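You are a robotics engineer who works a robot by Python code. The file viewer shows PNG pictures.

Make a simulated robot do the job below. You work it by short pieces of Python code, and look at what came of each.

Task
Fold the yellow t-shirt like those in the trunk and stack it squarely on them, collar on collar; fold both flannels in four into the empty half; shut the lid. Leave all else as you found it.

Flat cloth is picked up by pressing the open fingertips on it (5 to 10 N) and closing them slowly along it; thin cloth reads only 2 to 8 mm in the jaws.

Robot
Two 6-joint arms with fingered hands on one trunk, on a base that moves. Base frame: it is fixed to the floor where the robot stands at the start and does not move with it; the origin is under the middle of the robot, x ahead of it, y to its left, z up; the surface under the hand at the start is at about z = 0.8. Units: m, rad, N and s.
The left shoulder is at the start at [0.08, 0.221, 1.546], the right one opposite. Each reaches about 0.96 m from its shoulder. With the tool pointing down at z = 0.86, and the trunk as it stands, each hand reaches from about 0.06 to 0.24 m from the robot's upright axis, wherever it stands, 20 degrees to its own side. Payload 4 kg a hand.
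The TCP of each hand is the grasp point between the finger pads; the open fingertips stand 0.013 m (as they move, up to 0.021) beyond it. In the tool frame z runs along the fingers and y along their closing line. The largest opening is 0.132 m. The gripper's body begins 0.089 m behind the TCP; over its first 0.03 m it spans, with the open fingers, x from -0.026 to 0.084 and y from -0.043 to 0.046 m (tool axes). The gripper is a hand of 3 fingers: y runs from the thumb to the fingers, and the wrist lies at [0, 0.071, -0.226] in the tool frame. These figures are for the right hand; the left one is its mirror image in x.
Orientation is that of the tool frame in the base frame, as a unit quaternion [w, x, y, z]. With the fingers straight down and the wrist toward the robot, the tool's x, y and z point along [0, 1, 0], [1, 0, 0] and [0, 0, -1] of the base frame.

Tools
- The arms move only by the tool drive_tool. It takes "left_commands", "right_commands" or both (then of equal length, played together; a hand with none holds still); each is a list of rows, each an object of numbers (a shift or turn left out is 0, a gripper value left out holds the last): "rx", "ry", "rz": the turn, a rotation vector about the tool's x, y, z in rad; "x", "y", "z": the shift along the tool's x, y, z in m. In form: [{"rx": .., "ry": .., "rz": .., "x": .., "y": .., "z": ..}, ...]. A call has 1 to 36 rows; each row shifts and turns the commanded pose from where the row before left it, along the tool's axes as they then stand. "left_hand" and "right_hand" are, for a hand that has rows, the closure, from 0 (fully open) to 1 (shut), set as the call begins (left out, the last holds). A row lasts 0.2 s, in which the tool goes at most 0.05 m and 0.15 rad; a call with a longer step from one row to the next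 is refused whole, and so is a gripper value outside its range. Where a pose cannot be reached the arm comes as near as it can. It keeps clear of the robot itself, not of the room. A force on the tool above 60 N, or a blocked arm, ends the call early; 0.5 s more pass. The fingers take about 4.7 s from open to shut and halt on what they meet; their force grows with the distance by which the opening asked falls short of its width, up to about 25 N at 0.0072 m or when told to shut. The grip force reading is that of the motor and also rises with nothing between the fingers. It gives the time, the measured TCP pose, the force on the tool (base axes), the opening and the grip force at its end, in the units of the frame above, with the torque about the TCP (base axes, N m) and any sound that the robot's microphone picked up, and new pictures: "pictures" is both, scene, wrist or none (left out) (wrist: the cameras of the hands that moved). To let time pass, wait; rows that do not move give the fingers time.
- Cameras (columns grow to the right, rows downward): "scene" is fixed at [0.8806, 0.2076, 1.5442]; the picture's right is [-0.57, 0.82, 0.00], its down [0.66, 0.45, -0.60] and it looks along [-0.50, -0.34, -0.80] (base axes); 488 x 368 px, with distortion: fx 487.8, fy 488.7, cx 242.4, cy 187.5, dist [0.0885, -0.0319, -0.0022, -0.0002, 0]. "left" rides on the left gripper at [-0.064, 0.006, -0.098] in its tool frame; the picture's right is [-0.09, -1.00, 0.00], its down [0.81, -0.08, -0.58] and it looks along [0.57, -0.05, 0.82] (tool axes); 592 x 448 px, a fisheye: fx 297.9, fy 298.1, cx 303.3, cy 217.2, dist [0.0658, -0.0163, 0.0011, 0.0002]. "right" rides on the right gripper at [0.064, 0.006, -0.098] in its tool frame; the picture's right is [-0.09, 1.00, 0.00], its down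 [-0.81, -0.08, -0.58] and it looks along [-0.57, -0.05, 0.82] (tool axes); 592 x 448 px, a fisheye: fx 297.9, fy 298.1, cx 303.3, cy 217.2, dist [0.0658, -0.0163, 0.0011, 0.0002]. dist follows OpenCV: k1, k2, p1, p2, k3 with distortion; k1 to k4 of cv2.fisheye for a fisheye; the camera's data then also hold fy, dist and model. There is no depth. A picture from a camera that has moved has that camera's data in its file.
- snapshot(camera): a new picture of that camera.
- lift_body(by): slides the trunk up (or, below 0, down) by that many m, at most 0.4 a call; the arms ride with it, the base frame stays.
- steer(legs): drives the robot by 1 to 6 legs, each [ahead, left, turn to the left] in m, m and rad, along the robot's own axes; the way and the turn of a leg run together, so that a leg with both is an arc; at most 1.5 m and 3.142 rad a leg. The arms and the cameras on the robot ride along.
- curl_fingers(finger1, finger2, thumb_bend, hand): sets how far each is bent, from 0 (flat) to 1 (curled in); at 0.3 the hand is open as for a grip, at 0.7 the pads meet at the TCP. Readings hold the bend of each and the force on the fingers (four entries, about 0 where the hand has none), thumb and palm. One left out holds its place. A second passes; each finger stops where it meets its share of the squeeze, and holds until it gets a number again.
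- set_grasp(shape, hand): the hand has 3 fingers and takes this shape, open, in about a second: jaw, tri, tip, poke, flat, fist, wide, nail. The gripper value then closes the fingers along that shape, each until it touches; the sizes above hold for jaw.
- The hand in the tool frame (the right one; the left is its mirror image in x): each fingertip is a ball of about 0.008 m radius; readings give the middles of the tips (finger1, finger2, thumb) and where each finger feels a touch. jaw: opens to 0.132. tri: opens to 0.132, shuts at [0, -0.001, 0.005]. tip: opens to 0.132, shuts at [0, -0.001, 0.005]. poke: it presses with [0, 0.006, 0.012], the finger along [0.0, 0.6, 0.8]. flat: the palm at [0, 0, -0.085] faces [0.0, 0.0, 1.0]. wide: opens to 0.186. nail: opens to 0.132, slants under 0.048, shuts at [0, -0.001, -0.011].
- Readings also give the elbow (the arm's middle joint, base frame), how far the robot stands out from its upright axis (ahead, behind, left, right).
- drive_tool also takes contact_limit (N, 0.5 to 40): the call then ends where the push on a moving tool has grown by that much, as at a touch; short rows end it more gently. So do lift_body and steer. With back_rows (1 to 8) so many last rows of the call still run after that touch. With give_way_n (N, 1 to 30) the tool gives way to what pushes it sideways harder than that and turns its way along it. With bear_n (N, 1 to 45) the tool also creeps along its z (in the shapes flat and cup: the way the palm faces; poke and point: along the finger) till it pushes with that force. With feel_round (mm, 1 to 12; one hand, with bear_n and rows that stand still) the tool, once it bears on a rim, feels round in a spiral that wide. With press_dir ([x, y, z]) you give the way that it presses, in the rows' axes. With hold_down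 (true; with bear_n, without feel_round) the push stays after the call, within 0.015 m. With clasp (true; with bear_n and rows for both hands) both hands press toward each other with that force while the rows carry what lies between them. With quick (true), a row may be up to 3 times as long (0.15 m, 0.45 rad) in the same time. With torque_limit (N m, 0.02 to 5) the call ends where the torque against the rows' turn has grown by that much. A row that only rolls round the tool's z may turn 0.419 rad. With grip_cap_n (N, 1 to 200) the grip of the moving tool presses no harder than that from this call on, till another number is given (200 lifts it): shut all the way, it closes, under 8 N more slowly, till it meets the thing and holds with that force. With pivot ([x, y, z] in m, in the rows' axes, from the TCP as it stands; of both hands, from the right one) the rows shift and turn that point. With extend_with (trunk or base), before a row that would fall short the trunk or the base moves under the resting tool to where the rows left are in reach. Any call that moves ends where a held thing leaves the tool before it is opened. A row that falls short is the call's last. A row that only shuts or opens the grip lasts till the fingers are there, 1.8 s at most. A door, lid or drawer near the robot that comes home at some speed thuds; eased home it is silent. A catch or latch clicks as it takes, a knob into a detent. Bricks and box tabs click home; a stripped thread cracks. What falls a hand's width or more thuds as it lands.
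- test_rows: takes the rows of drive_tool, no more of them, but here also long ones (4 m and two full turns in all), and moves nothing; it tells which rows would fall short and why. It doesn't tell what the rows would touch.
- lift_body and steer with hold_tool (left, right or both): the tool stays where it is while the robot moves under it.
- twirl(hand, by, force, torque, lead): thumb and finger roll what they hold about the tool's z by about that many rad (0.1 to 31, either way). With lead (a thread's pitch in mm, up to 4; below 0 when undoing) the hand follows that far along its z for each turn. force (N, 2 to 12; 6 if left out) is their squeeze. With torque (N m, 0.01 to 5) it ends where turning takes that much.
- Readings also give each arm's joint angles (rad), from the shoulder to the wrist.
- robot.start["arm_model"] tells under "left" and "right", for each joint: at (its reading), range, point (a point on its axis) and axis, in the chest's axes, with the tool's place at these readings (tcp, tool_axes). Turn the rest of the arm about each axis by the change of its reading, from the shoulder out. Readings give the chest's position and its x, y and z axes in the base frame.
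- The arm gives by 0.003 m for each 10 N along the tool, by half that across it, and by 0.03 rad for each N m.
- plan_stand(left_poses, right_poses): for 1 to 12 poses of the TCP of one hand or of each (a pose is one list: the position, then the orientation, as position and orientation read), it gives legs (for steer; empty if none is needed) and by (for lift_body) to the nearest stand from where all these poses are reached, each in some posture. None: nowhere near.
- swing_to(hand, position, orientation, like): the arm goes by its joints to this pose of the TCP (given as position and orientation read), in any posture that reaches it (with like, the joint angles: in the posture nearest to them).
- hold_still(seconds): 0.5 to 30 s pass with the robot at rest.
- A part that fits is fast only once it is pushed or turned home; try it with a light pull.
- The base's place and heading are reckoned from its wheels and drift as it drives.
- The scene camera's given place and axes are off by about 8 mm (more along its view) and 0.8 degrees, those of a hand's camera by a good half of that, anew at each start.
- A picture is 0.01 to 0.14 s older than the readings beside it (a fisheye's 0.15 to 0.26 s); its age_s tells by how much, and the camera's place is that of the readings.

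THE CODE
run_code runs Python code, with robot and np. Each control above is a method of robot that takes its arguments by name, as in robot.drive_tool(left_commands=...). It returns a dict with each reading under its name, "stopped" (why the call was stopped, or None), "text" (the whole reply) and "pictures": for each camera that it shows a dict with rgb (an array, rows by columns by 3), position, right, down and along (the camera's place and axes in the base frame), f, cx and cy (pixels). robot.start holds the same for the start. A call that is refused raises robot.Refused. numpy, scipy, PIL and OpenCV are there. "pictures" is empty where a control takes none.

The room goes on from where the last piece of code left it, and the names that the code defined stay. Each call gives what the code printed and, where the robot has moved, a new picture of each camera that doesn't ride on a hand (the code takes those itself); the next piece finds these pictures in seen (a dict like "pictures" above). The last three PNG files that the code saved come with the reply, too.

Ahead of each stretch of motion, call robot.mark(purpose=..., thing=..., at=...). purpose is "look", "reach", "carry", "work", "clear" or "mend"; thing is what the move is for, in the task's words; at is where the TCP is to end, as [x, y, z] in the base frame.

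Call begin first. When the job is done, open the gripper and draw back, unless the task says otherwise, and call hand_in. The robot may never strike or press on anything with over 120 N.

Request:
begin()

```text
The code runs in /workdir/runs/start0.
t: 0.0
left_position: [0.5752, 0.365, 0.8984]
left_orientation: [-0.001, 0.707, 0.707, -0.001]
left_contact_force: [0.0, 0.0, 0.0]
left_ft_torque: [0.0, 0.0, 0.0]
left_grip_width: 0.1319
left_gripper_force: 0.0
left_shape: jaw
left_bend: [0.3, 0.3, 0.3]
left_finger forces: [0.1, 0.0, 0.0, 0.0, 0.0, 0.1]
left_fingertips: [[-0.0121, 0.0742, 0.0056], [0.0129, 0.0746, 0.0051], [-0.0002, -0.075, 0.0046]]
left_joint angles: [0.25, 0.737, 0.0, 0.436, -0.166, -1.852, -0.239]
left_elbow: [0.351, 0.29, 1.294]
right_position: [0.5673, -0.2337, 0.8981]
right_orientation: [-0.001, 0.708, 0.706, 0.0]
right_contact_force: [0.0, 0.0, 0.0]
right_ft_torque: [0.0, 0.0, 0.0]
right_grip_width: 0.1319
right_gripper_force: 0.0
right_shape: jaw
right_bend: [0.3, 0.3, 0.3]
right_finger forces: [0.0, 0.0, 0.1, 0.0, 0.0, 0.1]
right_fingertips: [[0.0124, 0.0738, 0.0049], [-0.0119, 0.0737, 0.0055], [0.0002, -0.0745, 0.0048]]
right_joint angles: [0.024, 0.567, 0.0, 0.744, -0.016, -2.007, -0.026]
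right_elbow: [0.314, -0.227, 1.25]
trunk travel left (down, up): [-0.798, 0.042]
robot x, y, heading: [-0.0001, -0.0016, 0.003]
stands out: [0.71, 0.29, 0.41, 0.29]
chest position: [0.0053, 0.0006, 1.5456]
chest axes: [[1.0, 0.0, -0.0034], [0.0, 1.0, -0.0004], [0.0034, 0.0004, 1.0]]
at 0 s; pictures: scene
```

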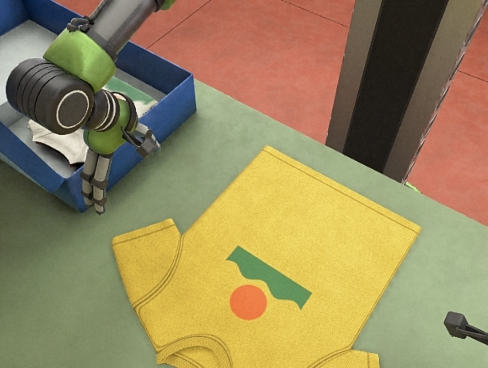

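```python
import numpy as np, cv2, json
from PIL import Image
print(robot.start.keys())
print(robot.start['text'] if 'text' in robot.start else '')
print(robot.start['arm_model'])
P={}
for c in ['scene','left','right']:
    r=robot.snapshot(camera=c)
    p=r['pictures'][c]; P[c]=p
    print({k:v for k,v in p.items() if k!='rgb'})
    im=Image.fromarray(p['rgb']); im=im.resize((im.width*2,im.height*2),Image.LANCZOS); im.save(f'{c}0.png')
```

```text
dict_keys(['stopped', 'text', 't', 'left_position', 'left_orientation', 'left_contact_force', 'left_ft_torque', 'left_grip_width', 'left_gripper_force', 'left_shape', 'left_bend', 'left_finger forces', 'left_fingertips', 'left_joint angles', 'left_elbow', 'right_position', 'right_orientation', 'right_contact_force', 'right_ft_torque', 'right_grip_width', 'right_gripper_force', 'right_shape', 'right_bend', 'right_finger forces', 'right_fingertips', 'right_joint angles', 'right_elbow', 'trunk travel left (down, up)', 'robot x, y, heading', 'stands out', 'chest position', 'chest axes', 'pictures', 'arm_model'])
t: 0.0
left_position: [0.5752, 0.365, 0.8984]
left_orientation: [-0.001, 0.707, 0.707, -0.001]
left_contact_force: [0.0, 0.0, 0.0]
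left_ft_torque: [0.0, 0.0, 0.0]
left_grip_width: 0.1319
left_gripper_force: 0.0
left_shape: jaw
left_bend: [0.3, 0.3, 0.3]
left_finger forces: [0.1, 0.0, 0.0, 0.0, 0.0, 0.1]
left_fingertips: [[-0.0121, 0.0742, 0.0056], [0.0129, 0.0746, 0.0051], [-0.0002, -0.075, 0.0046]]
left_joint angles: [0.25, 0.737, 0.0, 0.436, -0.166, -1.852, -0.239]
left_elbow: [0.351, 0.29, 1.294]
right_position: [0.5673, -0.2337, 0.8981]
right_orientation: [-0.001, 0.708, 0.706, 0.0]
right_contact_force: [0.0, 0.0, 0.0]
right_ft_torque: [0.0, 0.0, 0.0]
right_grip_width: 0.1319
right_gripper_force: 0.0
right_shape: jaw
right_bend: [0.3, 0.3, 0.3]
right_finger forces: [0.0, 0.0, 0.1, 0.0, 0.0, 0.1]
right_fingertips: [[0.0124, 0.0738, 0.0049], [-0.0119, 0.0737, 0.0055], [0.0002, -0.0745, 0.0048]]
right_joint angles: [0.024, 0.567, 0.0, 0.744, -0.016, -2.007, -0.026]
right_elbow: [0.314, -0.227, 1.25]
trunk travel left (down, up): [-0.798, 0.042]
robot x, y, heading: [-0.0001, -0.0016, 0.003]
stands out: [0.71, 0.29, 0.41, 0.29]
chest position: [0.0053, 0.0006, 1.5456]
chest axes: [[1.0, 0.0, -0.0034], [0.0, 1.0, -0.0004], [0.0034, 0.0004, 1.0]]
{'left': {'at': [0.25011, 0.7374, 0.0, 0.43581, -0.16633, -1.85197, -0.23911], 'range': [[-1.8675, 1.8675], [-1.15192, 2.16421], [0.0, 0.0], [0.03491, 2.56563], [-2.86234, 2.86234], [-2.00713, 2.00713], [-3.00197, 3.00197]], 'point': [[0.0744, 0.2202, 0.1041], [0.0747, 0.2203, 0.0005], [0.1483, 0.239, -0.0825], [0.3471, 0.2897, -0.2506], [0.4308, 0.3111, -0.3277], [0.6389, 0.3642, -0.417], [0.5941, 0.3642, -0.4708]], 'axis': [[-0.0034, -0.0004, 1.0], [0.2475, -0.9689, 0.0005], [0.0, 0.0, 0.0], [0.2475, -0.9689, 0.0005], [-0.8946, -0.2283, 0.384], [0.1825, -0.9713, -0.1524], [0.6401, -0.0003, 0.7683]], 'slides': [False, False, False, False, False, False, False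], 'tcp': [0.569, 0.3643, -0.6429], 'tool_axes': [[-0.0005, 1.0, 0.0008], [1.0, 0.0005, 0.0035], [0.0035, 0.0008, -1.0]]}, 'right': {'at': [0.02443, 0.56793, 0.0, 0.74403, -0.01536, -2.00783, -0.02531], 'range': [[-1.8675, 1.8675], [-1.15192, 2.16421], [0.0, 0.0], [0.03491, 2.56563], [-2.86234, 2.86234], [-2.00713, 2.00713], [-3.00197, 3.00197]], 'point': [[0.0744, -0.2214, 0.1039], [0.0747, -0.2214, 0.0003], [0.1355, -0.2228, -0.0943], [0.3093, -0.227, -0.2946], [0.4056, -0.2293, -0.359], [0.6306, -0.2348, -0.4177], [0.5859, -0.2347, -0.4716]], 'axis': [[0.0034, 0.0004, -1.0], [-0.0244, -0.9997, -0.0005], [0.0, 0.0, 0.0], [-0.0244, -0.9997, -0.0005], [0.9673, -0.0235, -0.2526], [-0.0205, -0.9997, 0.0144], [-0.6386, 0.002, -0.7696]], 'slides': [False, False, False, False, False, False, False], 'tcp': [0.5611, -0.2343, -0.6437], 'tool_axes': [[0.001, 1.0, 0.0018], [1.0, -0.001, 0.0055], [0.0055, 0.0018, -1.0]]}}
{'position': array([0.8806, 0.2076, 1.5442]), 'right': array([-0.5667,  0.8239,  0.    ]), 'down': array([ 0.657 ,  0.4518, -0.6035]), 'along': array([-0.4973, -0.342 , -0.7974]), 'f': 487.8, 'cx': 242.4, 'cy': 187.5, 'fy': 488.7, 'dist': array([ 0.0885, -0.0319, -0.0022, -0.0002,  0.    ]), 'model': 'radial', 'age_s': 0.049}
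{'position': array([0.5816, 0.3011, 0.9962]), 'right': array([-0.9954, -0.0952,  0.0048]), 'down': array([-0.0751,  0.8138,  0.5763]), 'along': array([-0.0588,  0.5734, -0.8172]), 'f': 297.9, 'cx': 303.3, 'cy': 217.2, 'fy': 298.1, 'dist': array([ 0.0658, -0.0163,  0.0011,  0.0002]), 'model': 'fisheye', 'age_s': 0.224}
{'position': array([ 0.5732, -0.1686,  0.9955]), 'right': array([ 0.9958, -0.0915, -0.0031]), 'down': array([-0.0731, -0.8159,  0.5736]), 'along': array([-0.0551, -0.571 , -0.8191]), 'f': 297.9, 'cx': 303.3, 'cy': 217.2, 'fy': 298.1, 'dist': array([ 0.0658, -0.0163,  0.0011,  0.0002]), 'model': 'fisheye', 'age_s': 0.2}
at 0 s; pictures: scene0.png, left0.png, right0.png
```

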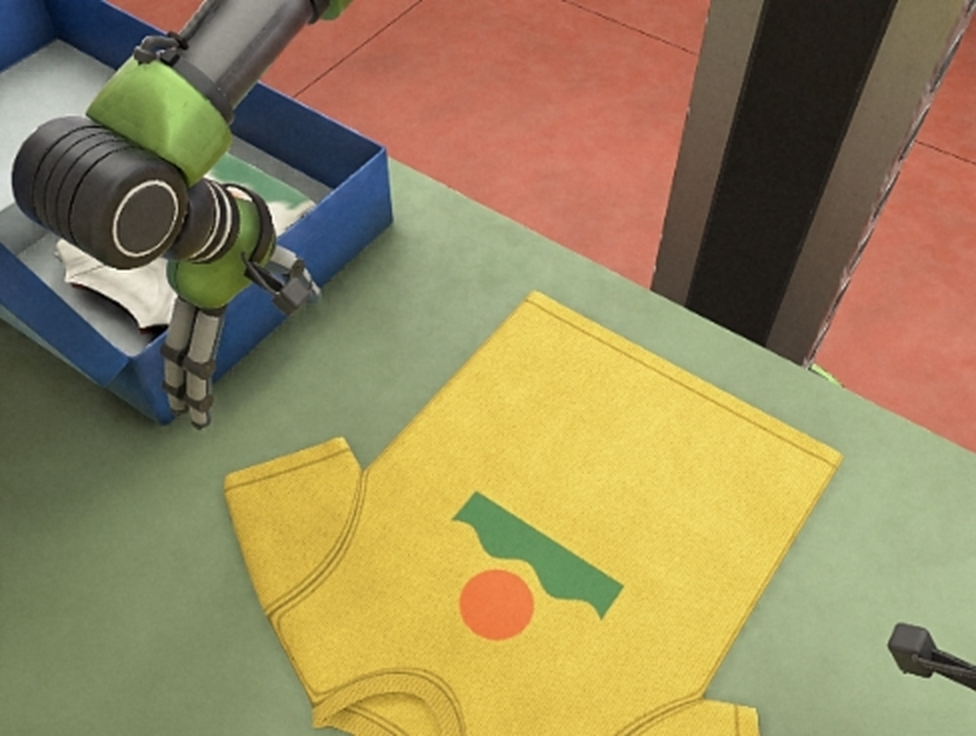

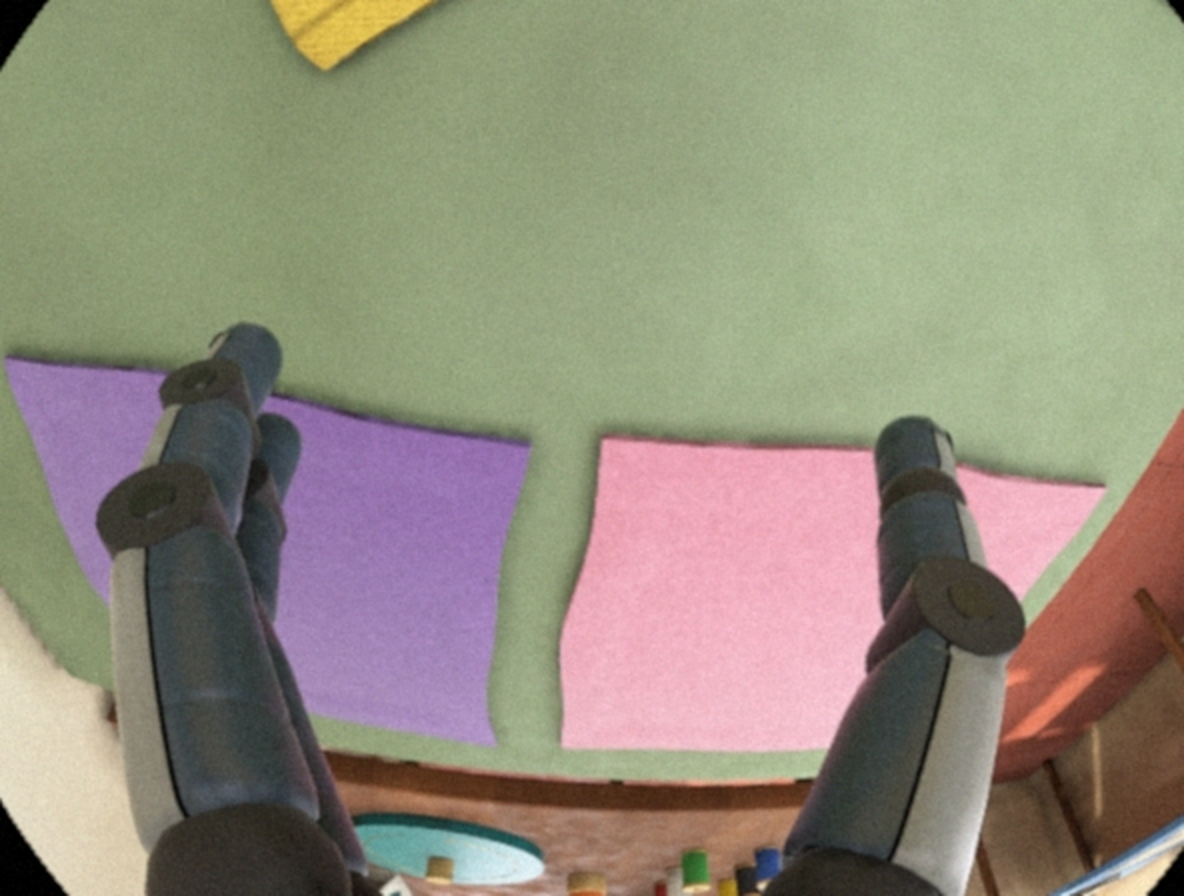

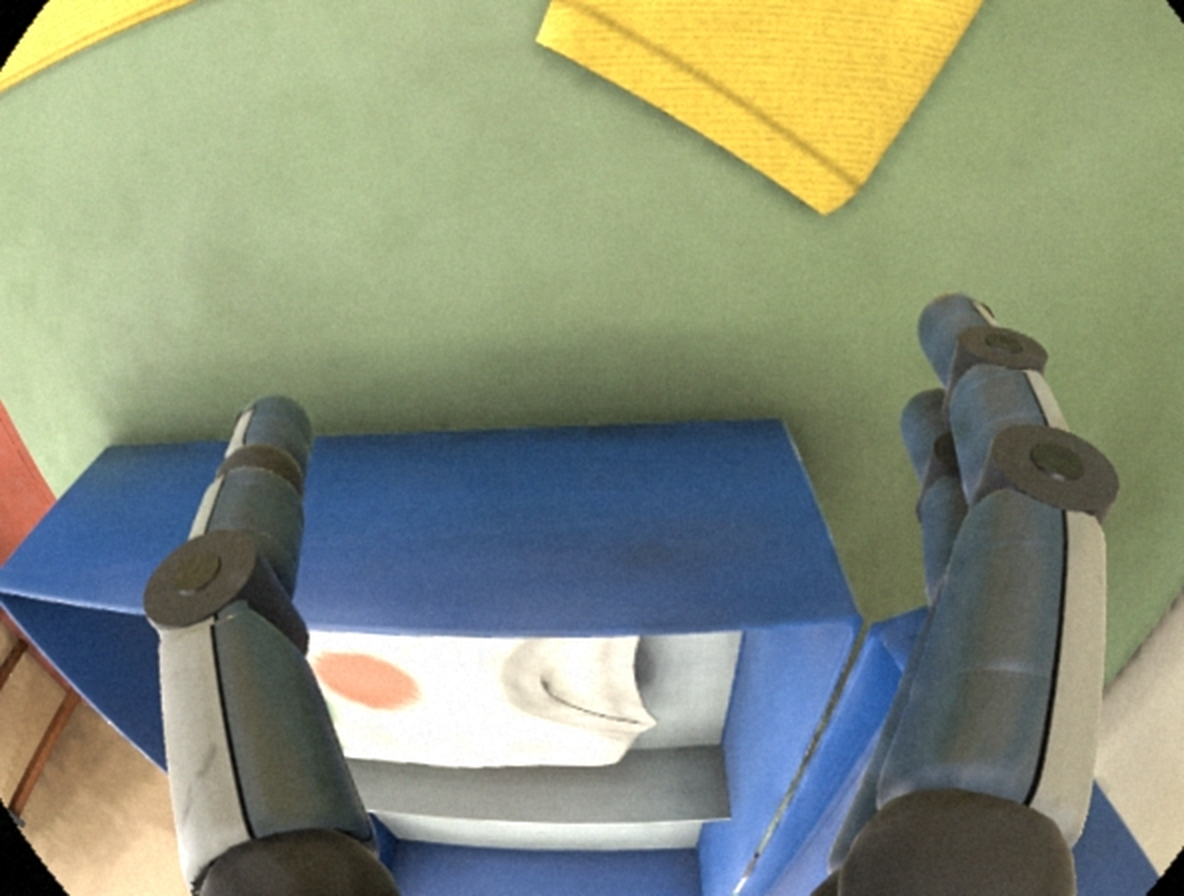

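```python
from scipy.spatial.transform import Rotation as Rot
def camR(p): return np.array([p['right'],p['down'],p['along']])
def Kof(p): return np.array([[p['f'],0,p['cx']],[0,p['fy'],p['cy']],[0,0,1.]])
def proj(p,X):
    X=np.asarray(X,float).reshape(-1,3); c=(X-p['position'])@camR(p).T
    d=p['dist']
    if p['model']=='fisheye':
        r=np.hypot(c[:,0],c[:,1]); th=np.arctan2(r,c[:,2])
        td=th*(1+d[0]*th**2+d[1]*th**4+d[2]*th**6+d[3]*th**8)
        s=td/np.maximum(r,1e-9)
        u=p['f']*c[:,0]*s+p['cx']; v=p['fy']*c[:,1]*s+p['cy']
        bad=th>1.45
    else:
        x=c[:,0]/c[:,2]; y=c[:,1]/c[:,2]; r2=x*x+y*y
        k=1+d[0]*r2+d[1]*r2**2+d[4]*r2**3
        xd=x*k+2*d[2]*x*y+d[3]*(r2+2*x*x); yd=y*k+d[2]*(r2+2*y*y)+2*d[3]*x*y
        u=p['f']*xd+p['cx']; v=p['fy']*yd+p['cy']
        bad=(c[:,2]<0.01)|(r2>1.0)
    u[bad]=-1000; v[bad]=-1000
    return np.stack([u,v],1)
def ray(p,uv):
    uv=np.asarray(uv,float).reshape(-1,2); d=p['dist']
    if p['model']=='fisheye':
        x=(uv[:,0]-p['cx'])/p['f']; y=(uv[:,1]-p['cy'])/p['fy']; td=np.hypot(x,y); th=td.copy()
        for _ in range(30):
            th=td/(1+d[0]*th**2+d[1]*th**4+d[2]*th**6+d[3]*th**8)
        s=np.sin(th)/np.maximum(td,1e-9)
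        c=np.stack([x*s,y*s,np.cos(th)],1)
    else:
        n=cv2.undistortPoints(uv.reshape(-1,1,2),Kof(p),np.array(d)).reshape(-1,2)
        c=np.c_[n,np.ones(len(n))]; c/=np.linalg.norm(c,axis=1)[:,None]
    return c@camR(p)
def onz(p,uv,z):
    r=ray(p,uv); t=(z-p['position'][2])/r[:,2]
    return p['position']+r*t[:,None]
def tri(*obs):
    A=np.zeros((3,3)); b=np.zeros(3); rs=[]
    for p,uv in obs:
        r=ray(p,uv)[0]; M=np.eye(3)-np.outer(r,r); A+=M; b+=M@p['position']; rs.append((M,p['position']))
    X=np.linalg.solve(A,b)
    return X.round(4),[round(float(np.linalg.norm(M@(X-o))),4) for M,o in rs]
def ortho(p,z,xr,yr,res=0.001,grid=0.05,name=None):
    # picture: up = +x, left = +y
    xs=np.arange(xr[1],xr[0],-res); ys=np.arange(yr[1],yr[0],-res)
    Y,X=np.meshgrid(ys,xs)
    uv=proj(p,np.stack([X.ravel(),Y.ravel(),np.full(X.size,z)],1)).astype(np.float32)
    im=cv2.remap(p['rgb'],uv[:,0].reshape(X.shape),uv[:,1].reshape(X.shape),cv2.INTER_CUBIC)
    im=np.ascontiguousarray(im)
    if grid:
        ov=im.copy()
        for x in np.arange(np.ceil(xr[0]/grid)*grid,xr[1],grid):
            r=int(round((xr[1]-x)/res)); cv2.line(ov,(0,r),(im.shape[1],r),(255,255,255),1)
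        for y in np.arange(np.ceil(yr[0]/grid)*grid,yr[1],grid):
            c=int(round((yr[1]-y)/res)); cv2.line(ov,(c,0),(c,im.shape[0]),(255,255,255),1)
        im=cv2.addWeighted(ov,0.35,im,0.65,0)
        for x in np.arange(np.ceil(xr[0]/grid)*grid,xr[1],grid):
            r=int(round((xr[1]-x)/res)); cv2.putText(im,f'{x:.2f}',(2,r-2),cv2.FONT_HERSHEY_SIMPLEX,0.4,(255,0,0),1)
        for y in np.arange(np.ceil(yr[0]/grid)*grid,yr[1],grid):
            c=int(round((yr[1]-y)/res)); cv2.putText(im,f'{y:.2f}',(c+1,12),cv2.FONT_HERSHEY_SIMPLEX,0.35,(255,0,0),1)
    if name: Image.fromarray(im).save(name)
    return im
def up(p,name,s=2,box=None):
    im=Image.fromarray(p['rgb'])
    if box: im=im.crop(box)
    im.resize((im.width*s,im.height*s),Image.LANCZOS).save(name)
def h2(u,v,s=2): return ((u+0.5)/s-0.5,(v+0.5)/s-0.5)
S,L,R=P['scene'],P['left'],P['right']
print('sleeve top',tri((S,h2(224,476)),(R,h2(826,214))))
print('sleeve low',tri((S,h2(343,437)),(R,h2(537,41))))
print('trunk bottom far',tri((S,h2(166,424)),(R,h2(781,420))))
print('trunk bottom near',tri((S,h2(393,224)),(R,h2(108,447))))
print('trunk top near',tri((S,h2(386,148)),(R,h2(0,590))))
print('trunk top far',tri((S,h2(133,357)),(R,h2(862,620))))
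```

```text
sleeve top (array([ 0.641 , -0.2237,  0.8129]), [0.0067, 0.0067])
sleeve low (array([ 0.5578, -0.1626,  0.8281]), [0.003, 0.003])
trunk bottom far (array([ 0.6304, -0.3093,  0.804 ]), [0.0067, 0.0067])
trunk bottom near (array([ 0.3216, -0.2882,  0.8171]), [0.0078, 0.0078])
trunk top near (array([ 0.2986, -0.3052,  0.8958]), [0.0076, 0.0076])
trunk top far (array([ 0.6322, -0.3149,  0.8985]), [0.0058, 0.0058])
at 0 s; pictures: none, as the robot has not moved
```

```python
_=ortho(S,0.80,(0.15,0.85),(-0.75,0.5),res=0.001,name='oS.png')
_=ortho(L,0.80,(0.15,0.95),(0.1,0.9),res=0.001,name='oL.png')
_=ortho(R,0.80,(0.15,0.95),(-0.8,0.0),res=0.001,name='oR.png')
```

```text
at 0 s; pictures: oS.png, oL.png, oR.png
```

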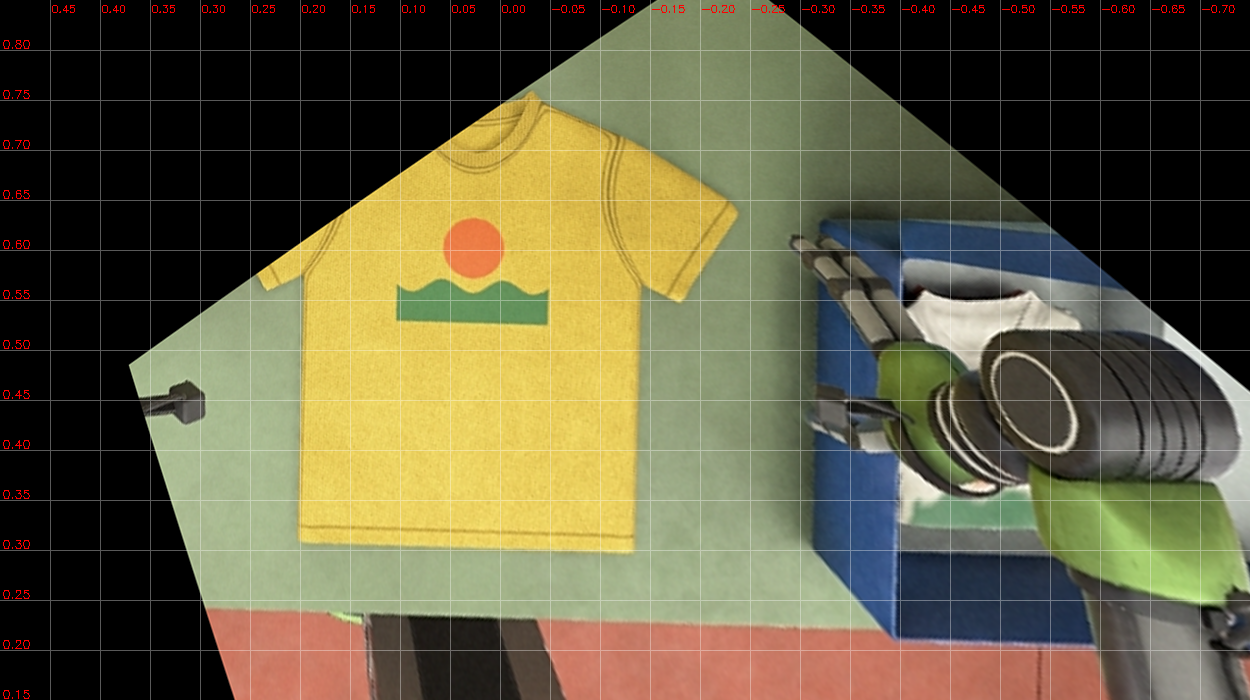

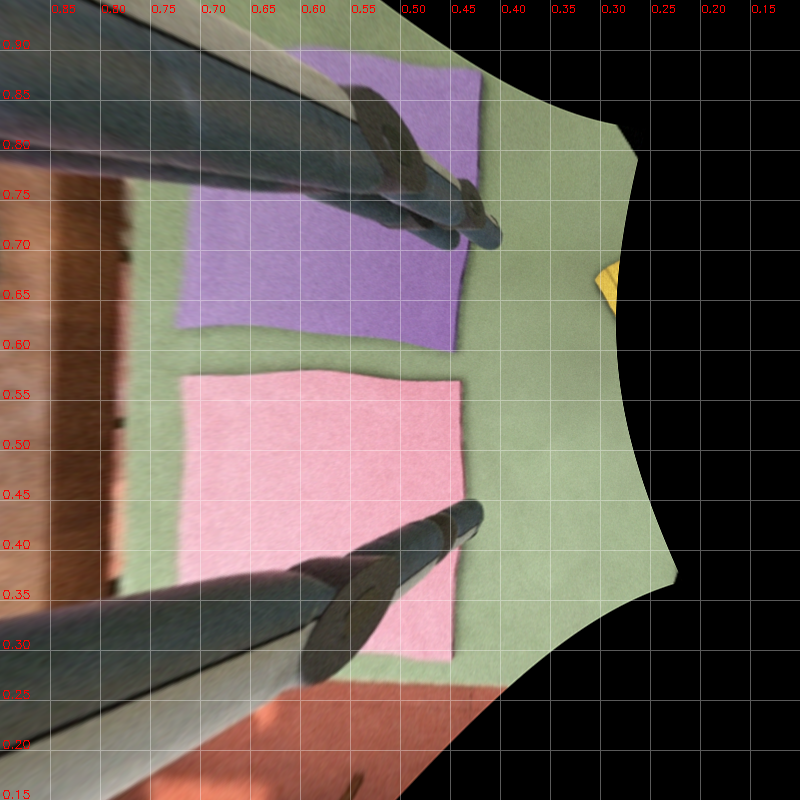

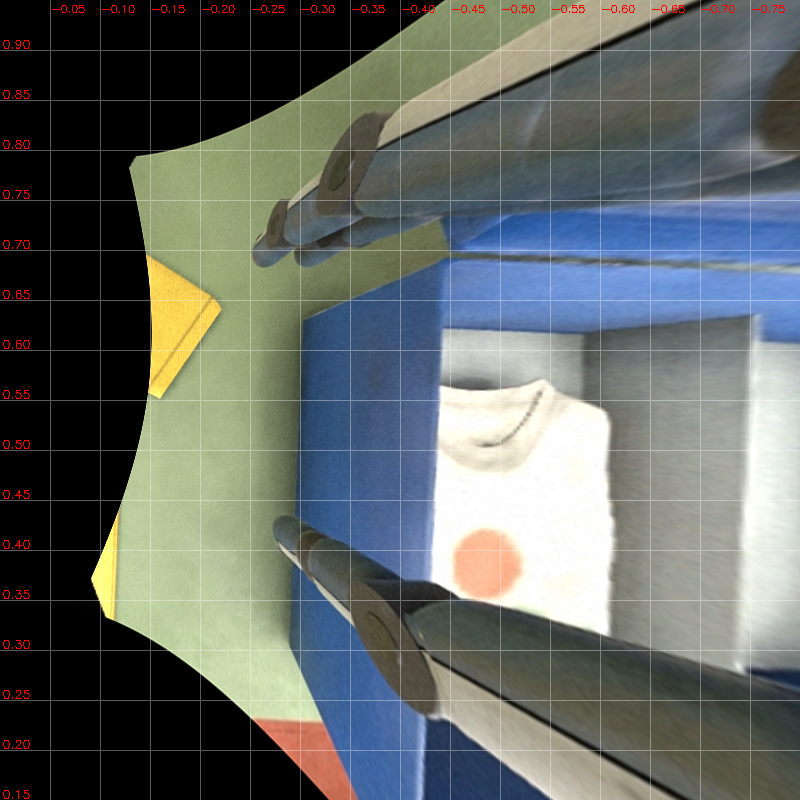

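```python
import time,datetime
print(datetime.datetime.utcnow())
def avg(c,n=6):
    ps=[robot.snapshot(camera=c)['pictures'][c] for _ in range(n)]
    p=dict(ps[-1]); p['rgb']=np.mean([q['rgb'].astype(float) for q in ps],0).round().astype(np.uint8); return p
S=avg('scene'); R=avg('right'); L=avg('left')
S0,R0,L0=S,R,L
up(S,'a.png',6,(100,260,300,368))
up(R,'b.png',5,(140,290,400,448))
up(S,'c.png',5,(0,30,210,220))
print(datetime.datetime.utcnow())
```

```text
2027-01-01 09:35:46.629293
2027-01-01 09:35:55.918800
at 0 s; pictures: a.png, b.png, c.png
```

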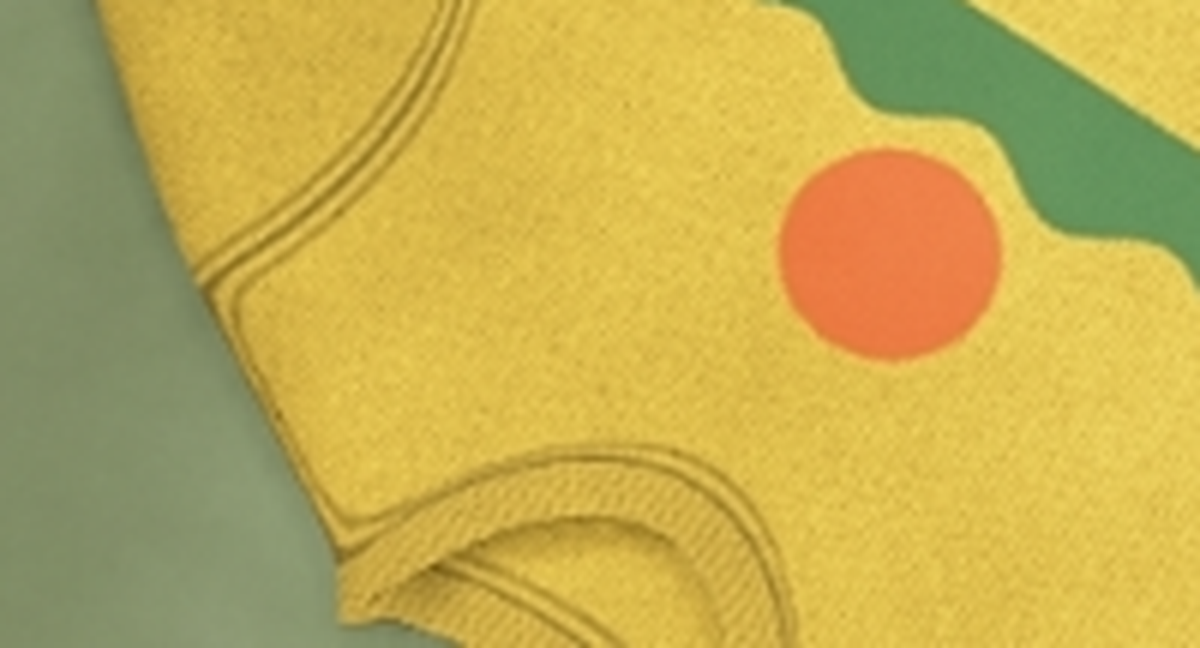

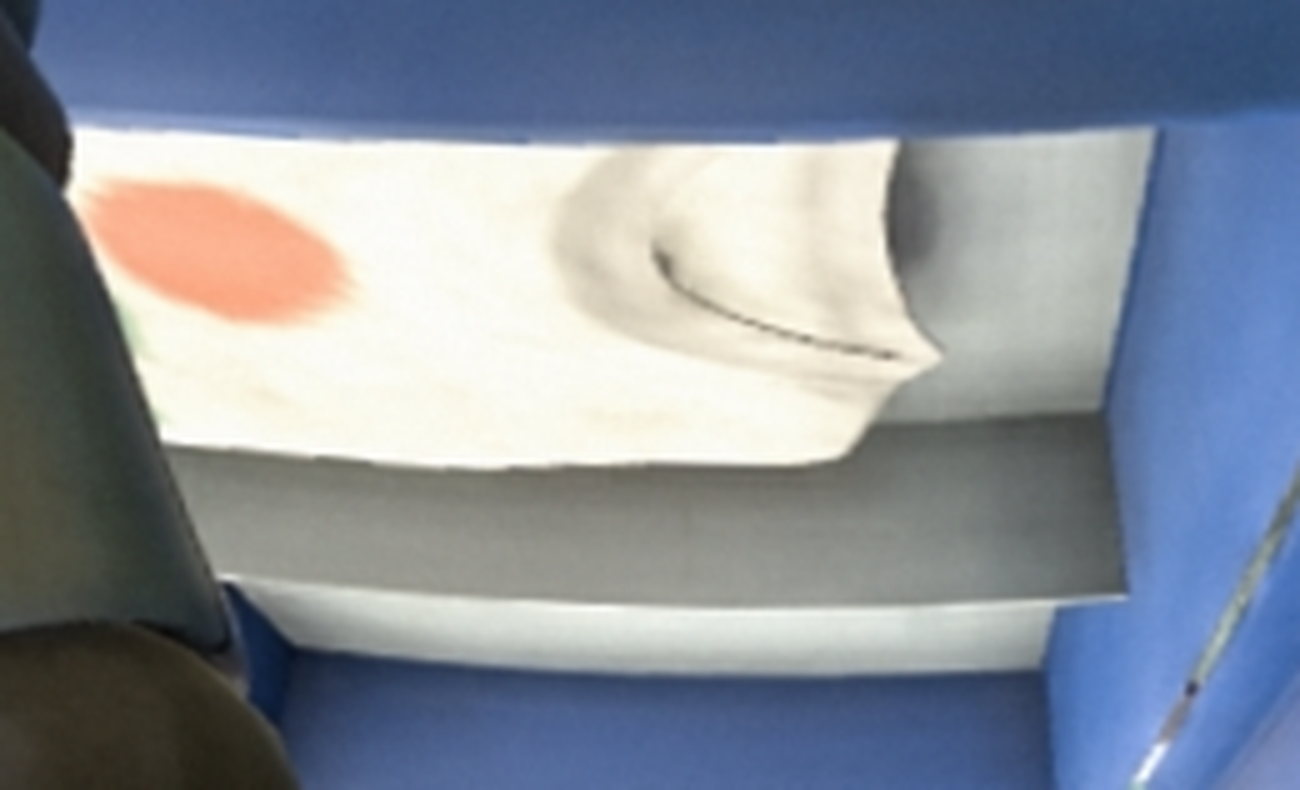

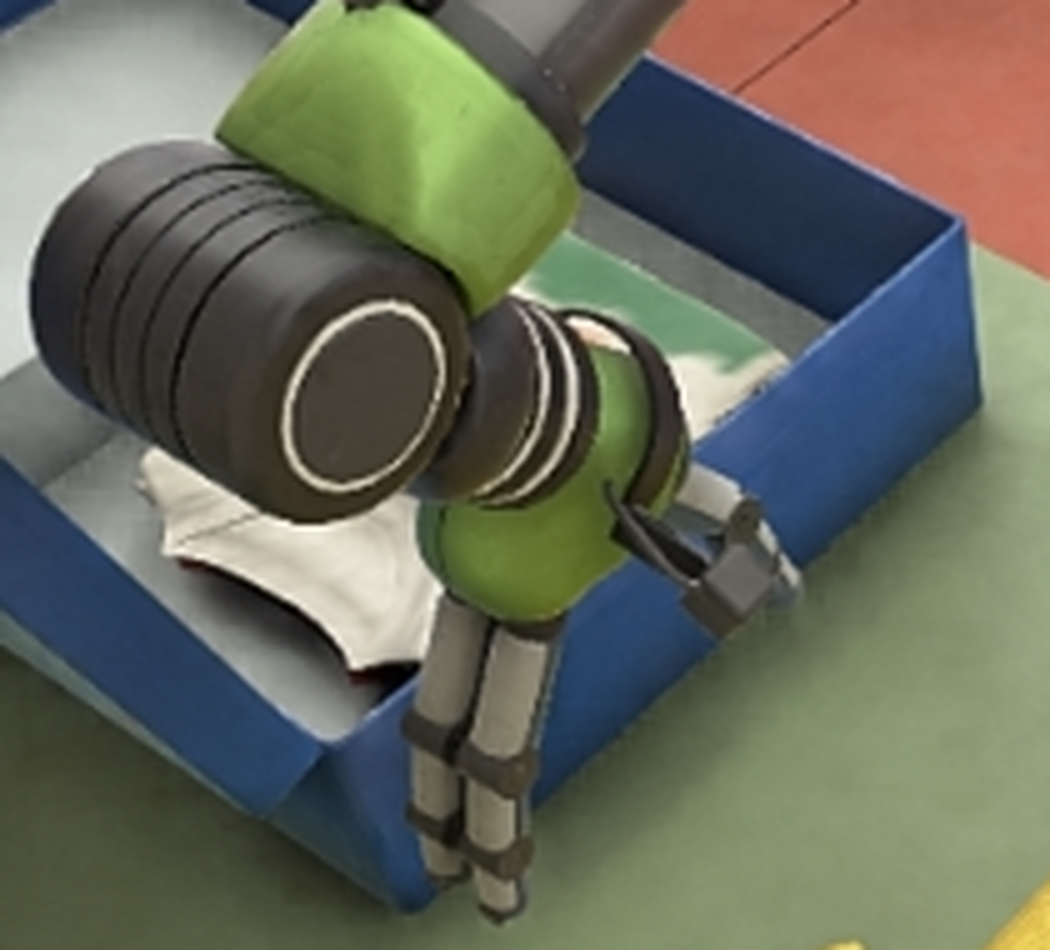

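```python
from scipy.optimize import least_squares
AM=robot.start['arm_model']
def rodr(a,t):
    a=np.asarray(a,float); a=a/np.linalg.norm(a); K=np.array([[0,-a[2],a[1]],[a[2],0,-a[0]],[-a[1],a[0],0]])
    return np.eye(3)+np.sin(t)*K+(1-np.cos(t))*K@K
IDX=[0,1,3,4,5,6]
def fk(h,q):
    m=AM[h]; Rm=np.eye(3); t=np.zeros(3); pts=[]
    for i in range(7):
        p=np.array(m['point'][i]); pts.append(Rm@p+t)
        if i==2: continue
        Ri=rodr(m['axis'][i],q[i]-m['at'][i])
        t=t+Rm@(p-Ri@p); Rm=Rm@Ri
    return Rm@np.array(m['tcp'])+t, Rm@np.array(m['tool_axes']).T, np.array(pts)
def ik(h,pos,Rt,chest,q0,head=0.):
    Rc=rodr([0,0,1],head); pc=Rc.T@(np.array(pos)-np.array(chest)); Rtc=Rc.T@Rt
    rg=np.array(AM[h]['range'])[IDX]
    def f(x):
        q=np.zeros(7); q[IDX]=x; p,Rm,_=fk(h,q)
        return np.r_[p-pc,0.2*Rot.from_matrix(Rm@Rtc.T).as_rotvec()]
    x0=np.clip(np.array(q0)[IDX],rg[:,0]+1e-4,rg[:,1]-1e-4)
    s=least_squares(f,x0,bounds=(rg[:,0],rg[:,1]),xtol=1e-7,ftol=1e-9)
    q=np.zeros(7); q[IDX]=s.x
    return q,np.linalg.norm(s.fun)
def ori(yaw,tilt=0,tdir=0):
    # yaw (deg): heading of tool y (thumb->fingers). tilt (deg): fingers point toward heading tdir
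    a=np.radians(yaw); y=np.array([np.cos(a),np.sin(a),0]); z=np.array([0,0,-1.]); M=np.c_[np.cross(y,z),y,z]
    if tilt:
        d=np.radians(tdir); ax=np.cross(z,[np.cos(d),np.sin(d),0]); M=rodr(ax,np.radians(tilt))@M
    return M
q0={h:np.array(robot.start[h+'_joint angles']) for h in ['left','right']}
print(fk('right',q0['right'])[0]+robot.start['chest position'])
np.set_printoptions(precision=3,suppress=True,linewidth=160)
for dz in [0,-0.1,-0.2,-0.3]:
    ch=[0.005,0,1.5456+dz]
    print('dz',dz)
    for pos in [(0.70,-0.10,0.815),(0.70,-0.10,1.28),(0.5,-0.13,1.1),(0.33,-0.13,0.815)]:
        out=[]
        for yaw in [0,45,90,120,150,165,-90,-150]:
            q=q0['right'].copy(); q[6]=-np.radians(yaw)*0 
            best=None
            for s in (1,-1):
                q[6]=s*np.radians(yaw)*0.95
                r=ik('right',pos,ori(yaw),ch,q)
                if best is None or r[1]<best[1]: best=r
            out.append(f"{yaw}:{'ok' if best[1]<1e-3 else '%.3f'%best[1]}")
            if yaw==150: qq=best[0]
        print(pos,out,qq)
```

```text
[ 0.56598026 -0.23357002  0.90138347]
dz 0
(0.7, -0.1, 0.815) ['0:0.101', '45:0.096', '90:0.075', '120:0.057', '150:0.040', '165:0.034', '-90:0.062', '-150:0.032'] [-0.261  0.725  0.     0.212  2.14   0.525  1.578]
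(0.7, -0.1, 1.28) ['0:0.073', '45:0.051', '90:0.036', '120:ok', '150:ok', '165:ok', '-90:ok', '-150:ok'] [-0.274  0.798  0.     1.475 -0.484 -1.727 -2.558]
(0.5, -0.13, 1.1) ['0:0.136', '45:0.131', '90:0.037', '120:ok', '150:ok', '165:ok', '-90:ok', '-150:ok'] [-0.34   0.085  0.     2.043 -0.511 -1.625 -2.44 ]
(0.33, -0.13, 0.815) ['0:ok', '45:ok', '90:ok', '120:ok', '150:ok', '165:ok', '-90:ok', '-150:ok'] [-0.595 -0.338  0.     1.601 -0.728 -1.049 -1.718]
dz -0.1
(0.7, -0.1, 0.815) ['0:0.060', '45:0.054', '90:0.031', '120:0.010', '150:ok', '165:ok', '-90:0.015', '-150:ok'] [-0.274  0.676  0.     0.591 -0.654 -0.856 -2.01 ]
(0.7, -0.1, 1.28) ['0:0.114', '45:0.086', '90:0.044', '120:0.005', '150:ok', '165:ok', '-90:0.019', '-150:ok'] [-0.274  0.974  0.     1.468 -0.502 -1.875 -2.639]
(0.5, -0.13, 1.1) ['0:0.196', '45:0.184', '90:0.075', '120:0.018', '150:ok', '165:ok', '-90:0.027', '-150:ok'] [-0.34   0.244  0.     2.182 -0.538 -1.882 -2.592]
(0.33, -0.13, 0.815) ['0:0.047', '45:0.043', '90:ok', '120:ok', '150:ok', '165:ok', '-90:ok', '-150:ok'] [-0.594 -0.41   0.     1.954 -0.649 -1.267 -1.913]
dz -0.2
(0.7, -0.1, 0.815) ['0:0.029', '45:0.023', '90:ok', '120:ok', '150:ok', '165:ok', '-90:ok', '-150:ok'] [-0.274  0.575  0.     1.068 -0.522 -1.17  -2.255]
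(0.7, -0.1, 1.28) ['0:0.144', '45:0.111', '90:0.036', '120:0.025', '150:ok', '165:ok', '-90:0.037', '-150:ok'] [-0.273  1.182  0.     1.377 -0.524 -1.977 -2.701]
(0.5, -0.13, 1.1) ['0:0.250', '45:0.230', '90:0.104', '120:0.055', '150:0.023', '165:0.015', '-90:0.062', '-150:0.011'] [-0.363  0.406  0.     2.277 -0.625 -2.007 -2.743]
(0.33, -0.13, 0.815) ['0:0.089', '45:0.086', '90:0.029', '120:ok', '150:ok', '165:ok', '-90:ok', '-150:ok'] [-0.593 -0.406  0.     2.243 -0.616 -1.503 -2.089]
dz -0.3
(0.7, -0.1, 0.815) ['0:0.007', '45:ok', '90:ok', '120:ok', '150:ok', '165:ok', '-90:ok', '-150:ok'] [-0.274  0.607  0.     1.306 -0.484 -1.407 -2.39 ]
(0.7, -0.1, 1.28) ['0:0.166', '45:0.128', '90:0.029', '120:0.031', '150:0.005', '165:ok', '-90:0.032', '-150:ok'] [-0.276  1.422  0.     1.183 -0.542 -2.007 -2.733]
(0.5, -0.13, 1.1) ['0:0.290', '45:0.193', '90:0.114', '120:0.079', '150:0.063', '165:0.061', '-90:0.084', '-150:0.062'] [-0.454  0.585  0.     2.303 -0.853 -2.007 -2.929]
(0.33, -0.13, 0.815) ['0:0.253', '45:0.125', '90:0.067', '120:0.015', '150:ok', '165:ok', '-90:ok', '-150:ok'] [-0.593 -0.304  0.     2.479 -0.63  -1.778 -2.287]
at 0 s; pictures: none, as the robot has not moved
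```

```python
from scipy.interpolate import PchipInterpolator
H=['left','right']
ST={'r':robot.start}
def q2R(q): return Rot.from_quat([q[1],q[2],q[3],q[0]]).as_matrix()
def R2q(M):
    q=Rot.from_matrix(M).as_quat(); return [q[3],q[0],q[1],q[2]]
def cur(h):
    r=ST['r']; return np.array(r[h+'_position']),q2R(r[h+'_orientation'])
def chest():
    r=ST['r']; return np.array(r['chest position'])-[0,0,0.003],r['robot x, y, heading'][2]
def decomp(M,near=0):
    z=M[:,2]; ax=np.cross([0,0,-1.],z); s=np.linalg.norm(ax); t=np.arctan2(s,-z[2])
    if s<1e-9: M0=M; tv=np.zeros(2)
    else: M0=rodr(ax,-t)@M; tv=np.degrees(t)*z[:2]/np.linalg.norm(z[:2])
    yaw=np.degrees(np.arctan2(M0[1,1],M0[0,1])); yaw+=360*np.round((near-yaw)/360)
    return yaw,tv
def k2p(k):
    # key = x,y,z,yaw,tiltx,tilty (tilt: fingers point toward +x / +y, deg)
    return np.array(k[:3]),ori(k[3],np.hypot(k[4],k[5]),np.degrees(np.arctan2(k[5],k[4])))
def key(h,near=None):
    p,M=cur(h)
    if near is None: near=(-100 if h=='left' else 100)
    y,tv=decomp(M,near); return np.r_[p,y,tv]
def pad(k): k=list(k); return np.array(k+[0]*(6-len(k)),float)
def path(keys,v=0.04,w=0.13,ease=True,start=None,nmin=1):
    # keys: {hand:[k1,k2..]} same count; returns {hand:[key per row]}
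    K={h:np.array([ (start[h] if start else key(h,pad(ks[0])[3] if False else None)) ]+[pad(k) for k in ks]) for h,ks in keys.items()}
    n=len(next(iter(K.values())))
    def cost(a,b):
        pa,Ma=k2p(a); pb,Mb=k2p(b)
        ang=np.radians(np.linalg.norm(b[3:]-a[3:]))
        return max(np.linalg.norm(pb-pa)/v,ang/w,1e-3)
    s=np.r_[0,np.cumsum([max(cost(K[h][i],K[h][i+1]) for h in K) for i in range(n-1)])]
    F={h:PchipInterpolator(s,K[h]) for h in K}
    ss=np.linspace(0,s[-1],400); D={h:F[h](ss) for h in K}
    c=np.r_[0,np.cumsum(np.max([np.maximum(np.linalg.norm(np.diff(D[h][:,:3],axis=0),axis=1)/v,np.radians(np.linalg.norm(np.diff(D[h][:,3:],axis=0),axis=1))/w) for h in K],0)+1e-9)]
    N=max(int(np.ceil(c[-1]+(1.2 if ease else 0))),nmin)
    wt=np.ones(N)
    if ease and N>=4: wt[0]=wt[-1]=0.55; wt[1]=wt[-2]=0.9
    u=np.cumsum(wt)/wt.sum()*c[-1]
    sv=np.interp(u,c,ss)
    return {h:F[h](sv) for h in K}
def torows(h,ks,p0=None):
    p,M=cur(h) if p0 is None else k2p(p0); rows=[]
    for k in ks:
        p2,M2=k2p(k); t=M.T@(p2-p); rv=Rot.from_matrix(M.T@M2).as_rotvec()
        rows.append(dict(x=float(t[0]),y=float(t[1]),z=float(t[2]),rx=float(rv[0]),ry=float(rv[1]),rz=float(rv[2]))); p,M=p2,M2
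    return rows
def segd(a,b,c,d):
    t=np.linspace(0,1,12)[:,None]; A=a+(b-a)*t; B=c+(d-c)*t
    return np.min(np.linalg.norm(A[:,None]-B[None],axis=2))
def caps(h,q,ch,head,op=0.04):
    p,M,pts=fk(h,q); Rc=rodr([0,0,1],head); W=lambda x:Rc@x+ch
    sx=1 if h=='right' else -1
    T=lambda x:W(p+M@np.array(x))
    ax6=np.cross(pts[5]-pts[4],pts[6]-pts[5]); ax6/=np.linalg.norm(ax6)+1e-9
    return [('upper',W(pts[1]),W(pts[3]),0.055),('fore',W(pts[3]),W(pts[5]),0.05),('wrist',W(pts[5]-0.025*ax6),W(pts[5]+0.025*ax6),0.055),
            ('hand',W(pts[5]),T([0,0,-0.125]),0.042),('cam',T([0.064*sx,0.006,-0.10]),T([0.03*sx,0,-0.13]),0.022),
            ('f1',T([0,0.035,-0.10]),T([0,0.035+op*0.3,-0.04]),0.022),('f2',T([0,0.035+op*0.3,-0.04]),T([0,op/2+0.008,0.0]),0.016),
            ('t1',T([0,-0.03,-0.10]),T([0,-0.035-op*0.3,-0.04]),0.013),('t2',T([0,-0.035-op*0.3,-0.04]),T([0,-op/2-0.008,0.0]),0.01)]
def plate(o,a,b,n=0.012):
    o,a,b=map(np.array,(o,a,b)); i=np.linspace(0,1,int(np.linalg.norm(a)/n)+2); j=np.linspace(0,1,int(np.linalg.norm(b)/n)+2)
    return (o+i[:,None,None]*a+j[None,:,None]*b).reshape(-1,3)
from scipy.spatial import cKDTree
def set_trunk(x0=0.30,x1=0.635,y0=-0.30,y1=-0.85,zt=0.90,ang=108,sk=0.04):
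    global OBS
    d=x1-x0; a=np.radians(ang); u=np.array([-np.cos(a),0,np.sin(a)])*d; nn=np.array([-np.sin(a),0,-np.cos(a)])*-1*sk; nn=np.array([np.sin(a),0,np.cos(a)])*sk
    Pp=[plate([x0,y0,.8],[d,0,0],[0,0,zt-.8]),plate([x0,y1,.8],[d,0,0],[0,0,zt-.8]),plate([x0,y0,.8],[0,y1-y0,0],[0,0,zt-.8]),plate([x1,y0,.8],[0,y1-y0,0],[0,0,zt-.8]),
        plate([x0,(y0+y1)/2,.8],[d,0,0],[0,0,0.07]),plate([x1,y0,zt],u,nn),plate([x1,y1,zt],u,nn),plate(np.array([x1,y0,zt])+u,[0,y1-y0,0],nn),plate(np.array([x1,y0,zt])+nn,[0,y1-y0,0],u)]
    OBS=cKDTree(np.vstack(Pp))
set_trunk()
def check(pp,ch=None,head=None,qs=None,op=0.04,verbose=True):
    c0,h0=chest(); ch=c0 if ch is None else np.array(ch); head=h0 if head is None else head
    qs={h:np.array(ST['r'][h+'_joint angles']) for h in H} if qs is None else dict(qs)
    n=len(next(iter(pp.values()))); err={h:(0,0) for h in pp}; aa=(9,); ob=(9,); dq=0; marg={h:(9,) for h in pp}
    for i in range(n):
        for h in pp:
            p,M=k2p(pp[h][i]); q,e=ik(h,p,M,ch,qs[h],head)
            if i>0: dq=max(dq,np.abs(q-qs[h]).max())
            qs[h]=q
            if e>err[h][0]: err[h]=(round(e,4),i)
            rg=np.array(AM[h]['range']); mm=np.minimum(q-rg[:,0],rg[:,1]-q); mm[2]=9
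            if mm.min()<marg[h][0]: marg[h]=(round(mm.min(),2),int(mm.argmin()),i)
        C={h:caps(h,qs[h],ch,head,op) for h in H}
        for a in C['left']:
            for b in C['right']:
                d=segd(a[1],a[2],b[1],b[2])-a[3]-b[3]
                if d<aa[0]: aa=(round(d,3),a[0],b[0],i)
        for h in H:
            for a in C[h]:
                d=OBS.query(a[1]+(a[2]-a[1])*np.linspace(0,1,10)[:,None])[0].min()-a[3]
                if d<ob[0]: ob=(round(d,3),h,a[0],i)
    if verbose: print('rows',n,'ik',{h:tuple(map(float,e)) for h,e in err.items()},'margin',{h:tuple(map(float,e)) for h,e in marg.items()},'dq',round(dq,2),'arm-arm',aa,'obst',ob)
    return qs,err,aa,ob,marg
def show(r):
    for h in H:
        print(h,key(h).round(3),'F',r[h+'_contact_force'],'w',r[h+'_grip_width'],'g',r[h+'_gripper_force'])
    print('t',r['t'],'stopped',r['stopped'],'base',r['robot x, y, heading'],'chest',r['chest position'], {k:v for k,v in r.items() if 'sound' in k or 'heard' in k})
def drive(pp,p0=None,**kw):
    a={h+'_commands':torows(h,pp[h],None if p0 is None else p0[h]) for h in pp}
    r=robot.drive_tool(**a,**kw); ST['r']=r; show(r); return r
def do(fn,**kw):
    r=getattr(robot,fn)(**kw); ST['r']=r; show(r); return r
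pp=path({'right':[[0.585,-0.18,0.93,55],[0.62,-0.13,0.99,110],[0.68,-0.11,1.07,152]],
         'left':[[0.59,0.32,0.93,-55],[0.625,0.24,0.99,-110],[0.685,0.165,1.07,-152]]},w=0.145)
qs=check(pp,op=0.1)[0]; print(qs)
print(robot.test_rows(left_commands=torows('left',pp['left']),right_commands=torows('right',pp['right']))['text'])
```

```text
rows 20 ik {'right': (0.0003, 1.0), 'left': (0.0, 19.0)} margin {'right': (0.0, 5.0, 0.0), 'left': (0.13, 5.0, 2.0)} dq 0.14 arm-arm (np.float64(0.053), 'wrist', 'wrist', 19) obst (np.float64(0.028), 'right', 'wrist', 0)
{'left': array([-0.166,  0.494,  0.   ,  1.37 , -0.415, -1.304, -2.496]), 'right': array([-0.259,  0.51 ,  0.   ,  1.346, -0.467, -1.335, -2.404])}
every row is in reach
left fingertips at the last pose, as now bent (base frame): [[0.611, 0.14, 1.067], [0.623, 0.119, 1.067], [0.749, 0.2, 1.068]]
right fingertips at the last pose, as now bent (base frame): [[0.607, -0.086, 1.066], [0.618, -0.065, 1.066], [0.744, -0.145, 1.067]]
at 0 s; pictures: scene
```

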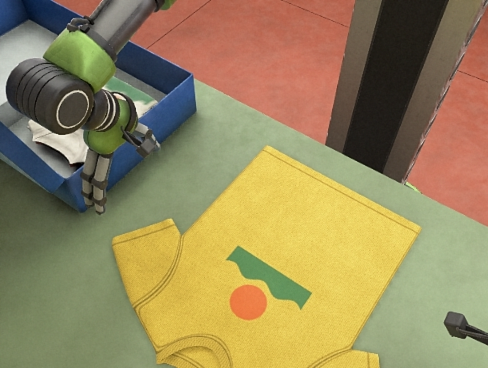

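```python
robot.mark(purpose='reach',thing='yellow t-shirt',at=[0.69,-0.11,0.81])
r=drive(pp,left_hand=0.68,right_hand=0.68)
def pics(tag,cams=('scene','left','right'),n=3):
    D={c:avg(c,n) for c in cams}; PIC[tag]=D; D['r']=ST['r']; return D
PIC={'0':{'scene':S0,'left':L0,'right':R0,'r':robot.start}}
D=pics('1')
up(D['scene'],'s.png');up(D['left'],'l.png');up(D['right'],'r.png')
print(r['text'])
```

```text
left [   0.682    0.165    1.072 -152.104    0.       0.   ] F [0.7, 0.0, -0.1] w 0.0412 g 0.1
right [  0.678  -0.11    1.071 152.006  -0.256  -0.02 ] F [0.1, 0.6, -0.3] w 0.0418 g 0.0
t 5.5 stopped None base [-0.0001, -0.0016, 0.003] chest [0.0048, 0.0002, 1.5456] {}
t: 5.5
left_position: [0.682, 0.1647, 1.0718]
left_orientation: [0.0, 0.857, -0.516, 0.0]
left_contact_force: [0.7, 0.0, -0.1]
left_ft_torque: [-0.01, 0.09, 0.0]
left_grip_width: 0.0412
left_gripper_force: 0.1
left_shape: jaw
left_bend: [0.57, 0.57, 0.57]
left_finger forces: [0.0, 0.0, 0.0, 0.1, 0.0, 0.1]
left_fingertips: [[-0.0114, 0.0285, 0.0062], [0.0119, 0.0288, 0.0061], [-0.0001, -0.0294, 0.0036]]
left_joint angles: [-0.166, 0.476, 0.0, 1.407, -0.417, -1.316, -2.501]
left_elbow: [0.283, 0.187, 1.23]
right_position: [0.6777, -0.1104, 1.0712]
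right_orientation: [-0.002, -0.515, 0.857, 0.001]
right_contact_force: [0.1, 0.6, -0.3]
right_ft_torque: [-0.11, -0.01, -0.02]
right_grip_width: 0.0418
right_gripper_force: 0.0
right_shape: jaw
right_bend: [0.57, 0.57, 0.57]
right_finger forces: [0.0, 0.0, 0.0, 0.1, 0.0, 0.0]
right_fingertips: [[0.0122, 0.0289, 0.0047], [-0.0123, 0.0288, 0.0051], [0.0002, -0.0307, 0.0042]]
right_joint angles: [-0.264, 0.499, 0.0, 1.37, -0.468, -1.346, -2.409]
right_elbow: [0.285, -0.165, 1.235]
left joints allow a turn about the tool's z of: [0.349, -1.396]
right joints allow a turn about the tool's z of: [1.396, -0.524]
trunk travel left (down, up): [-0.798, 0.042]
robot x, y, heading: [-0.0001, -0.0016, 0.003]
stands out: [0.75, 0.29, 0.3, 0.31]
chest position: [0.0048, 0.0002, 1.5456]
chest axes: [[1.0, 0.0, -0.0031], [0.0, 1.0, -0.0002], [0.0031, 0.0002, 1.0]]
at 6 s; pictures: scene, s.png, l.png, r.png
```

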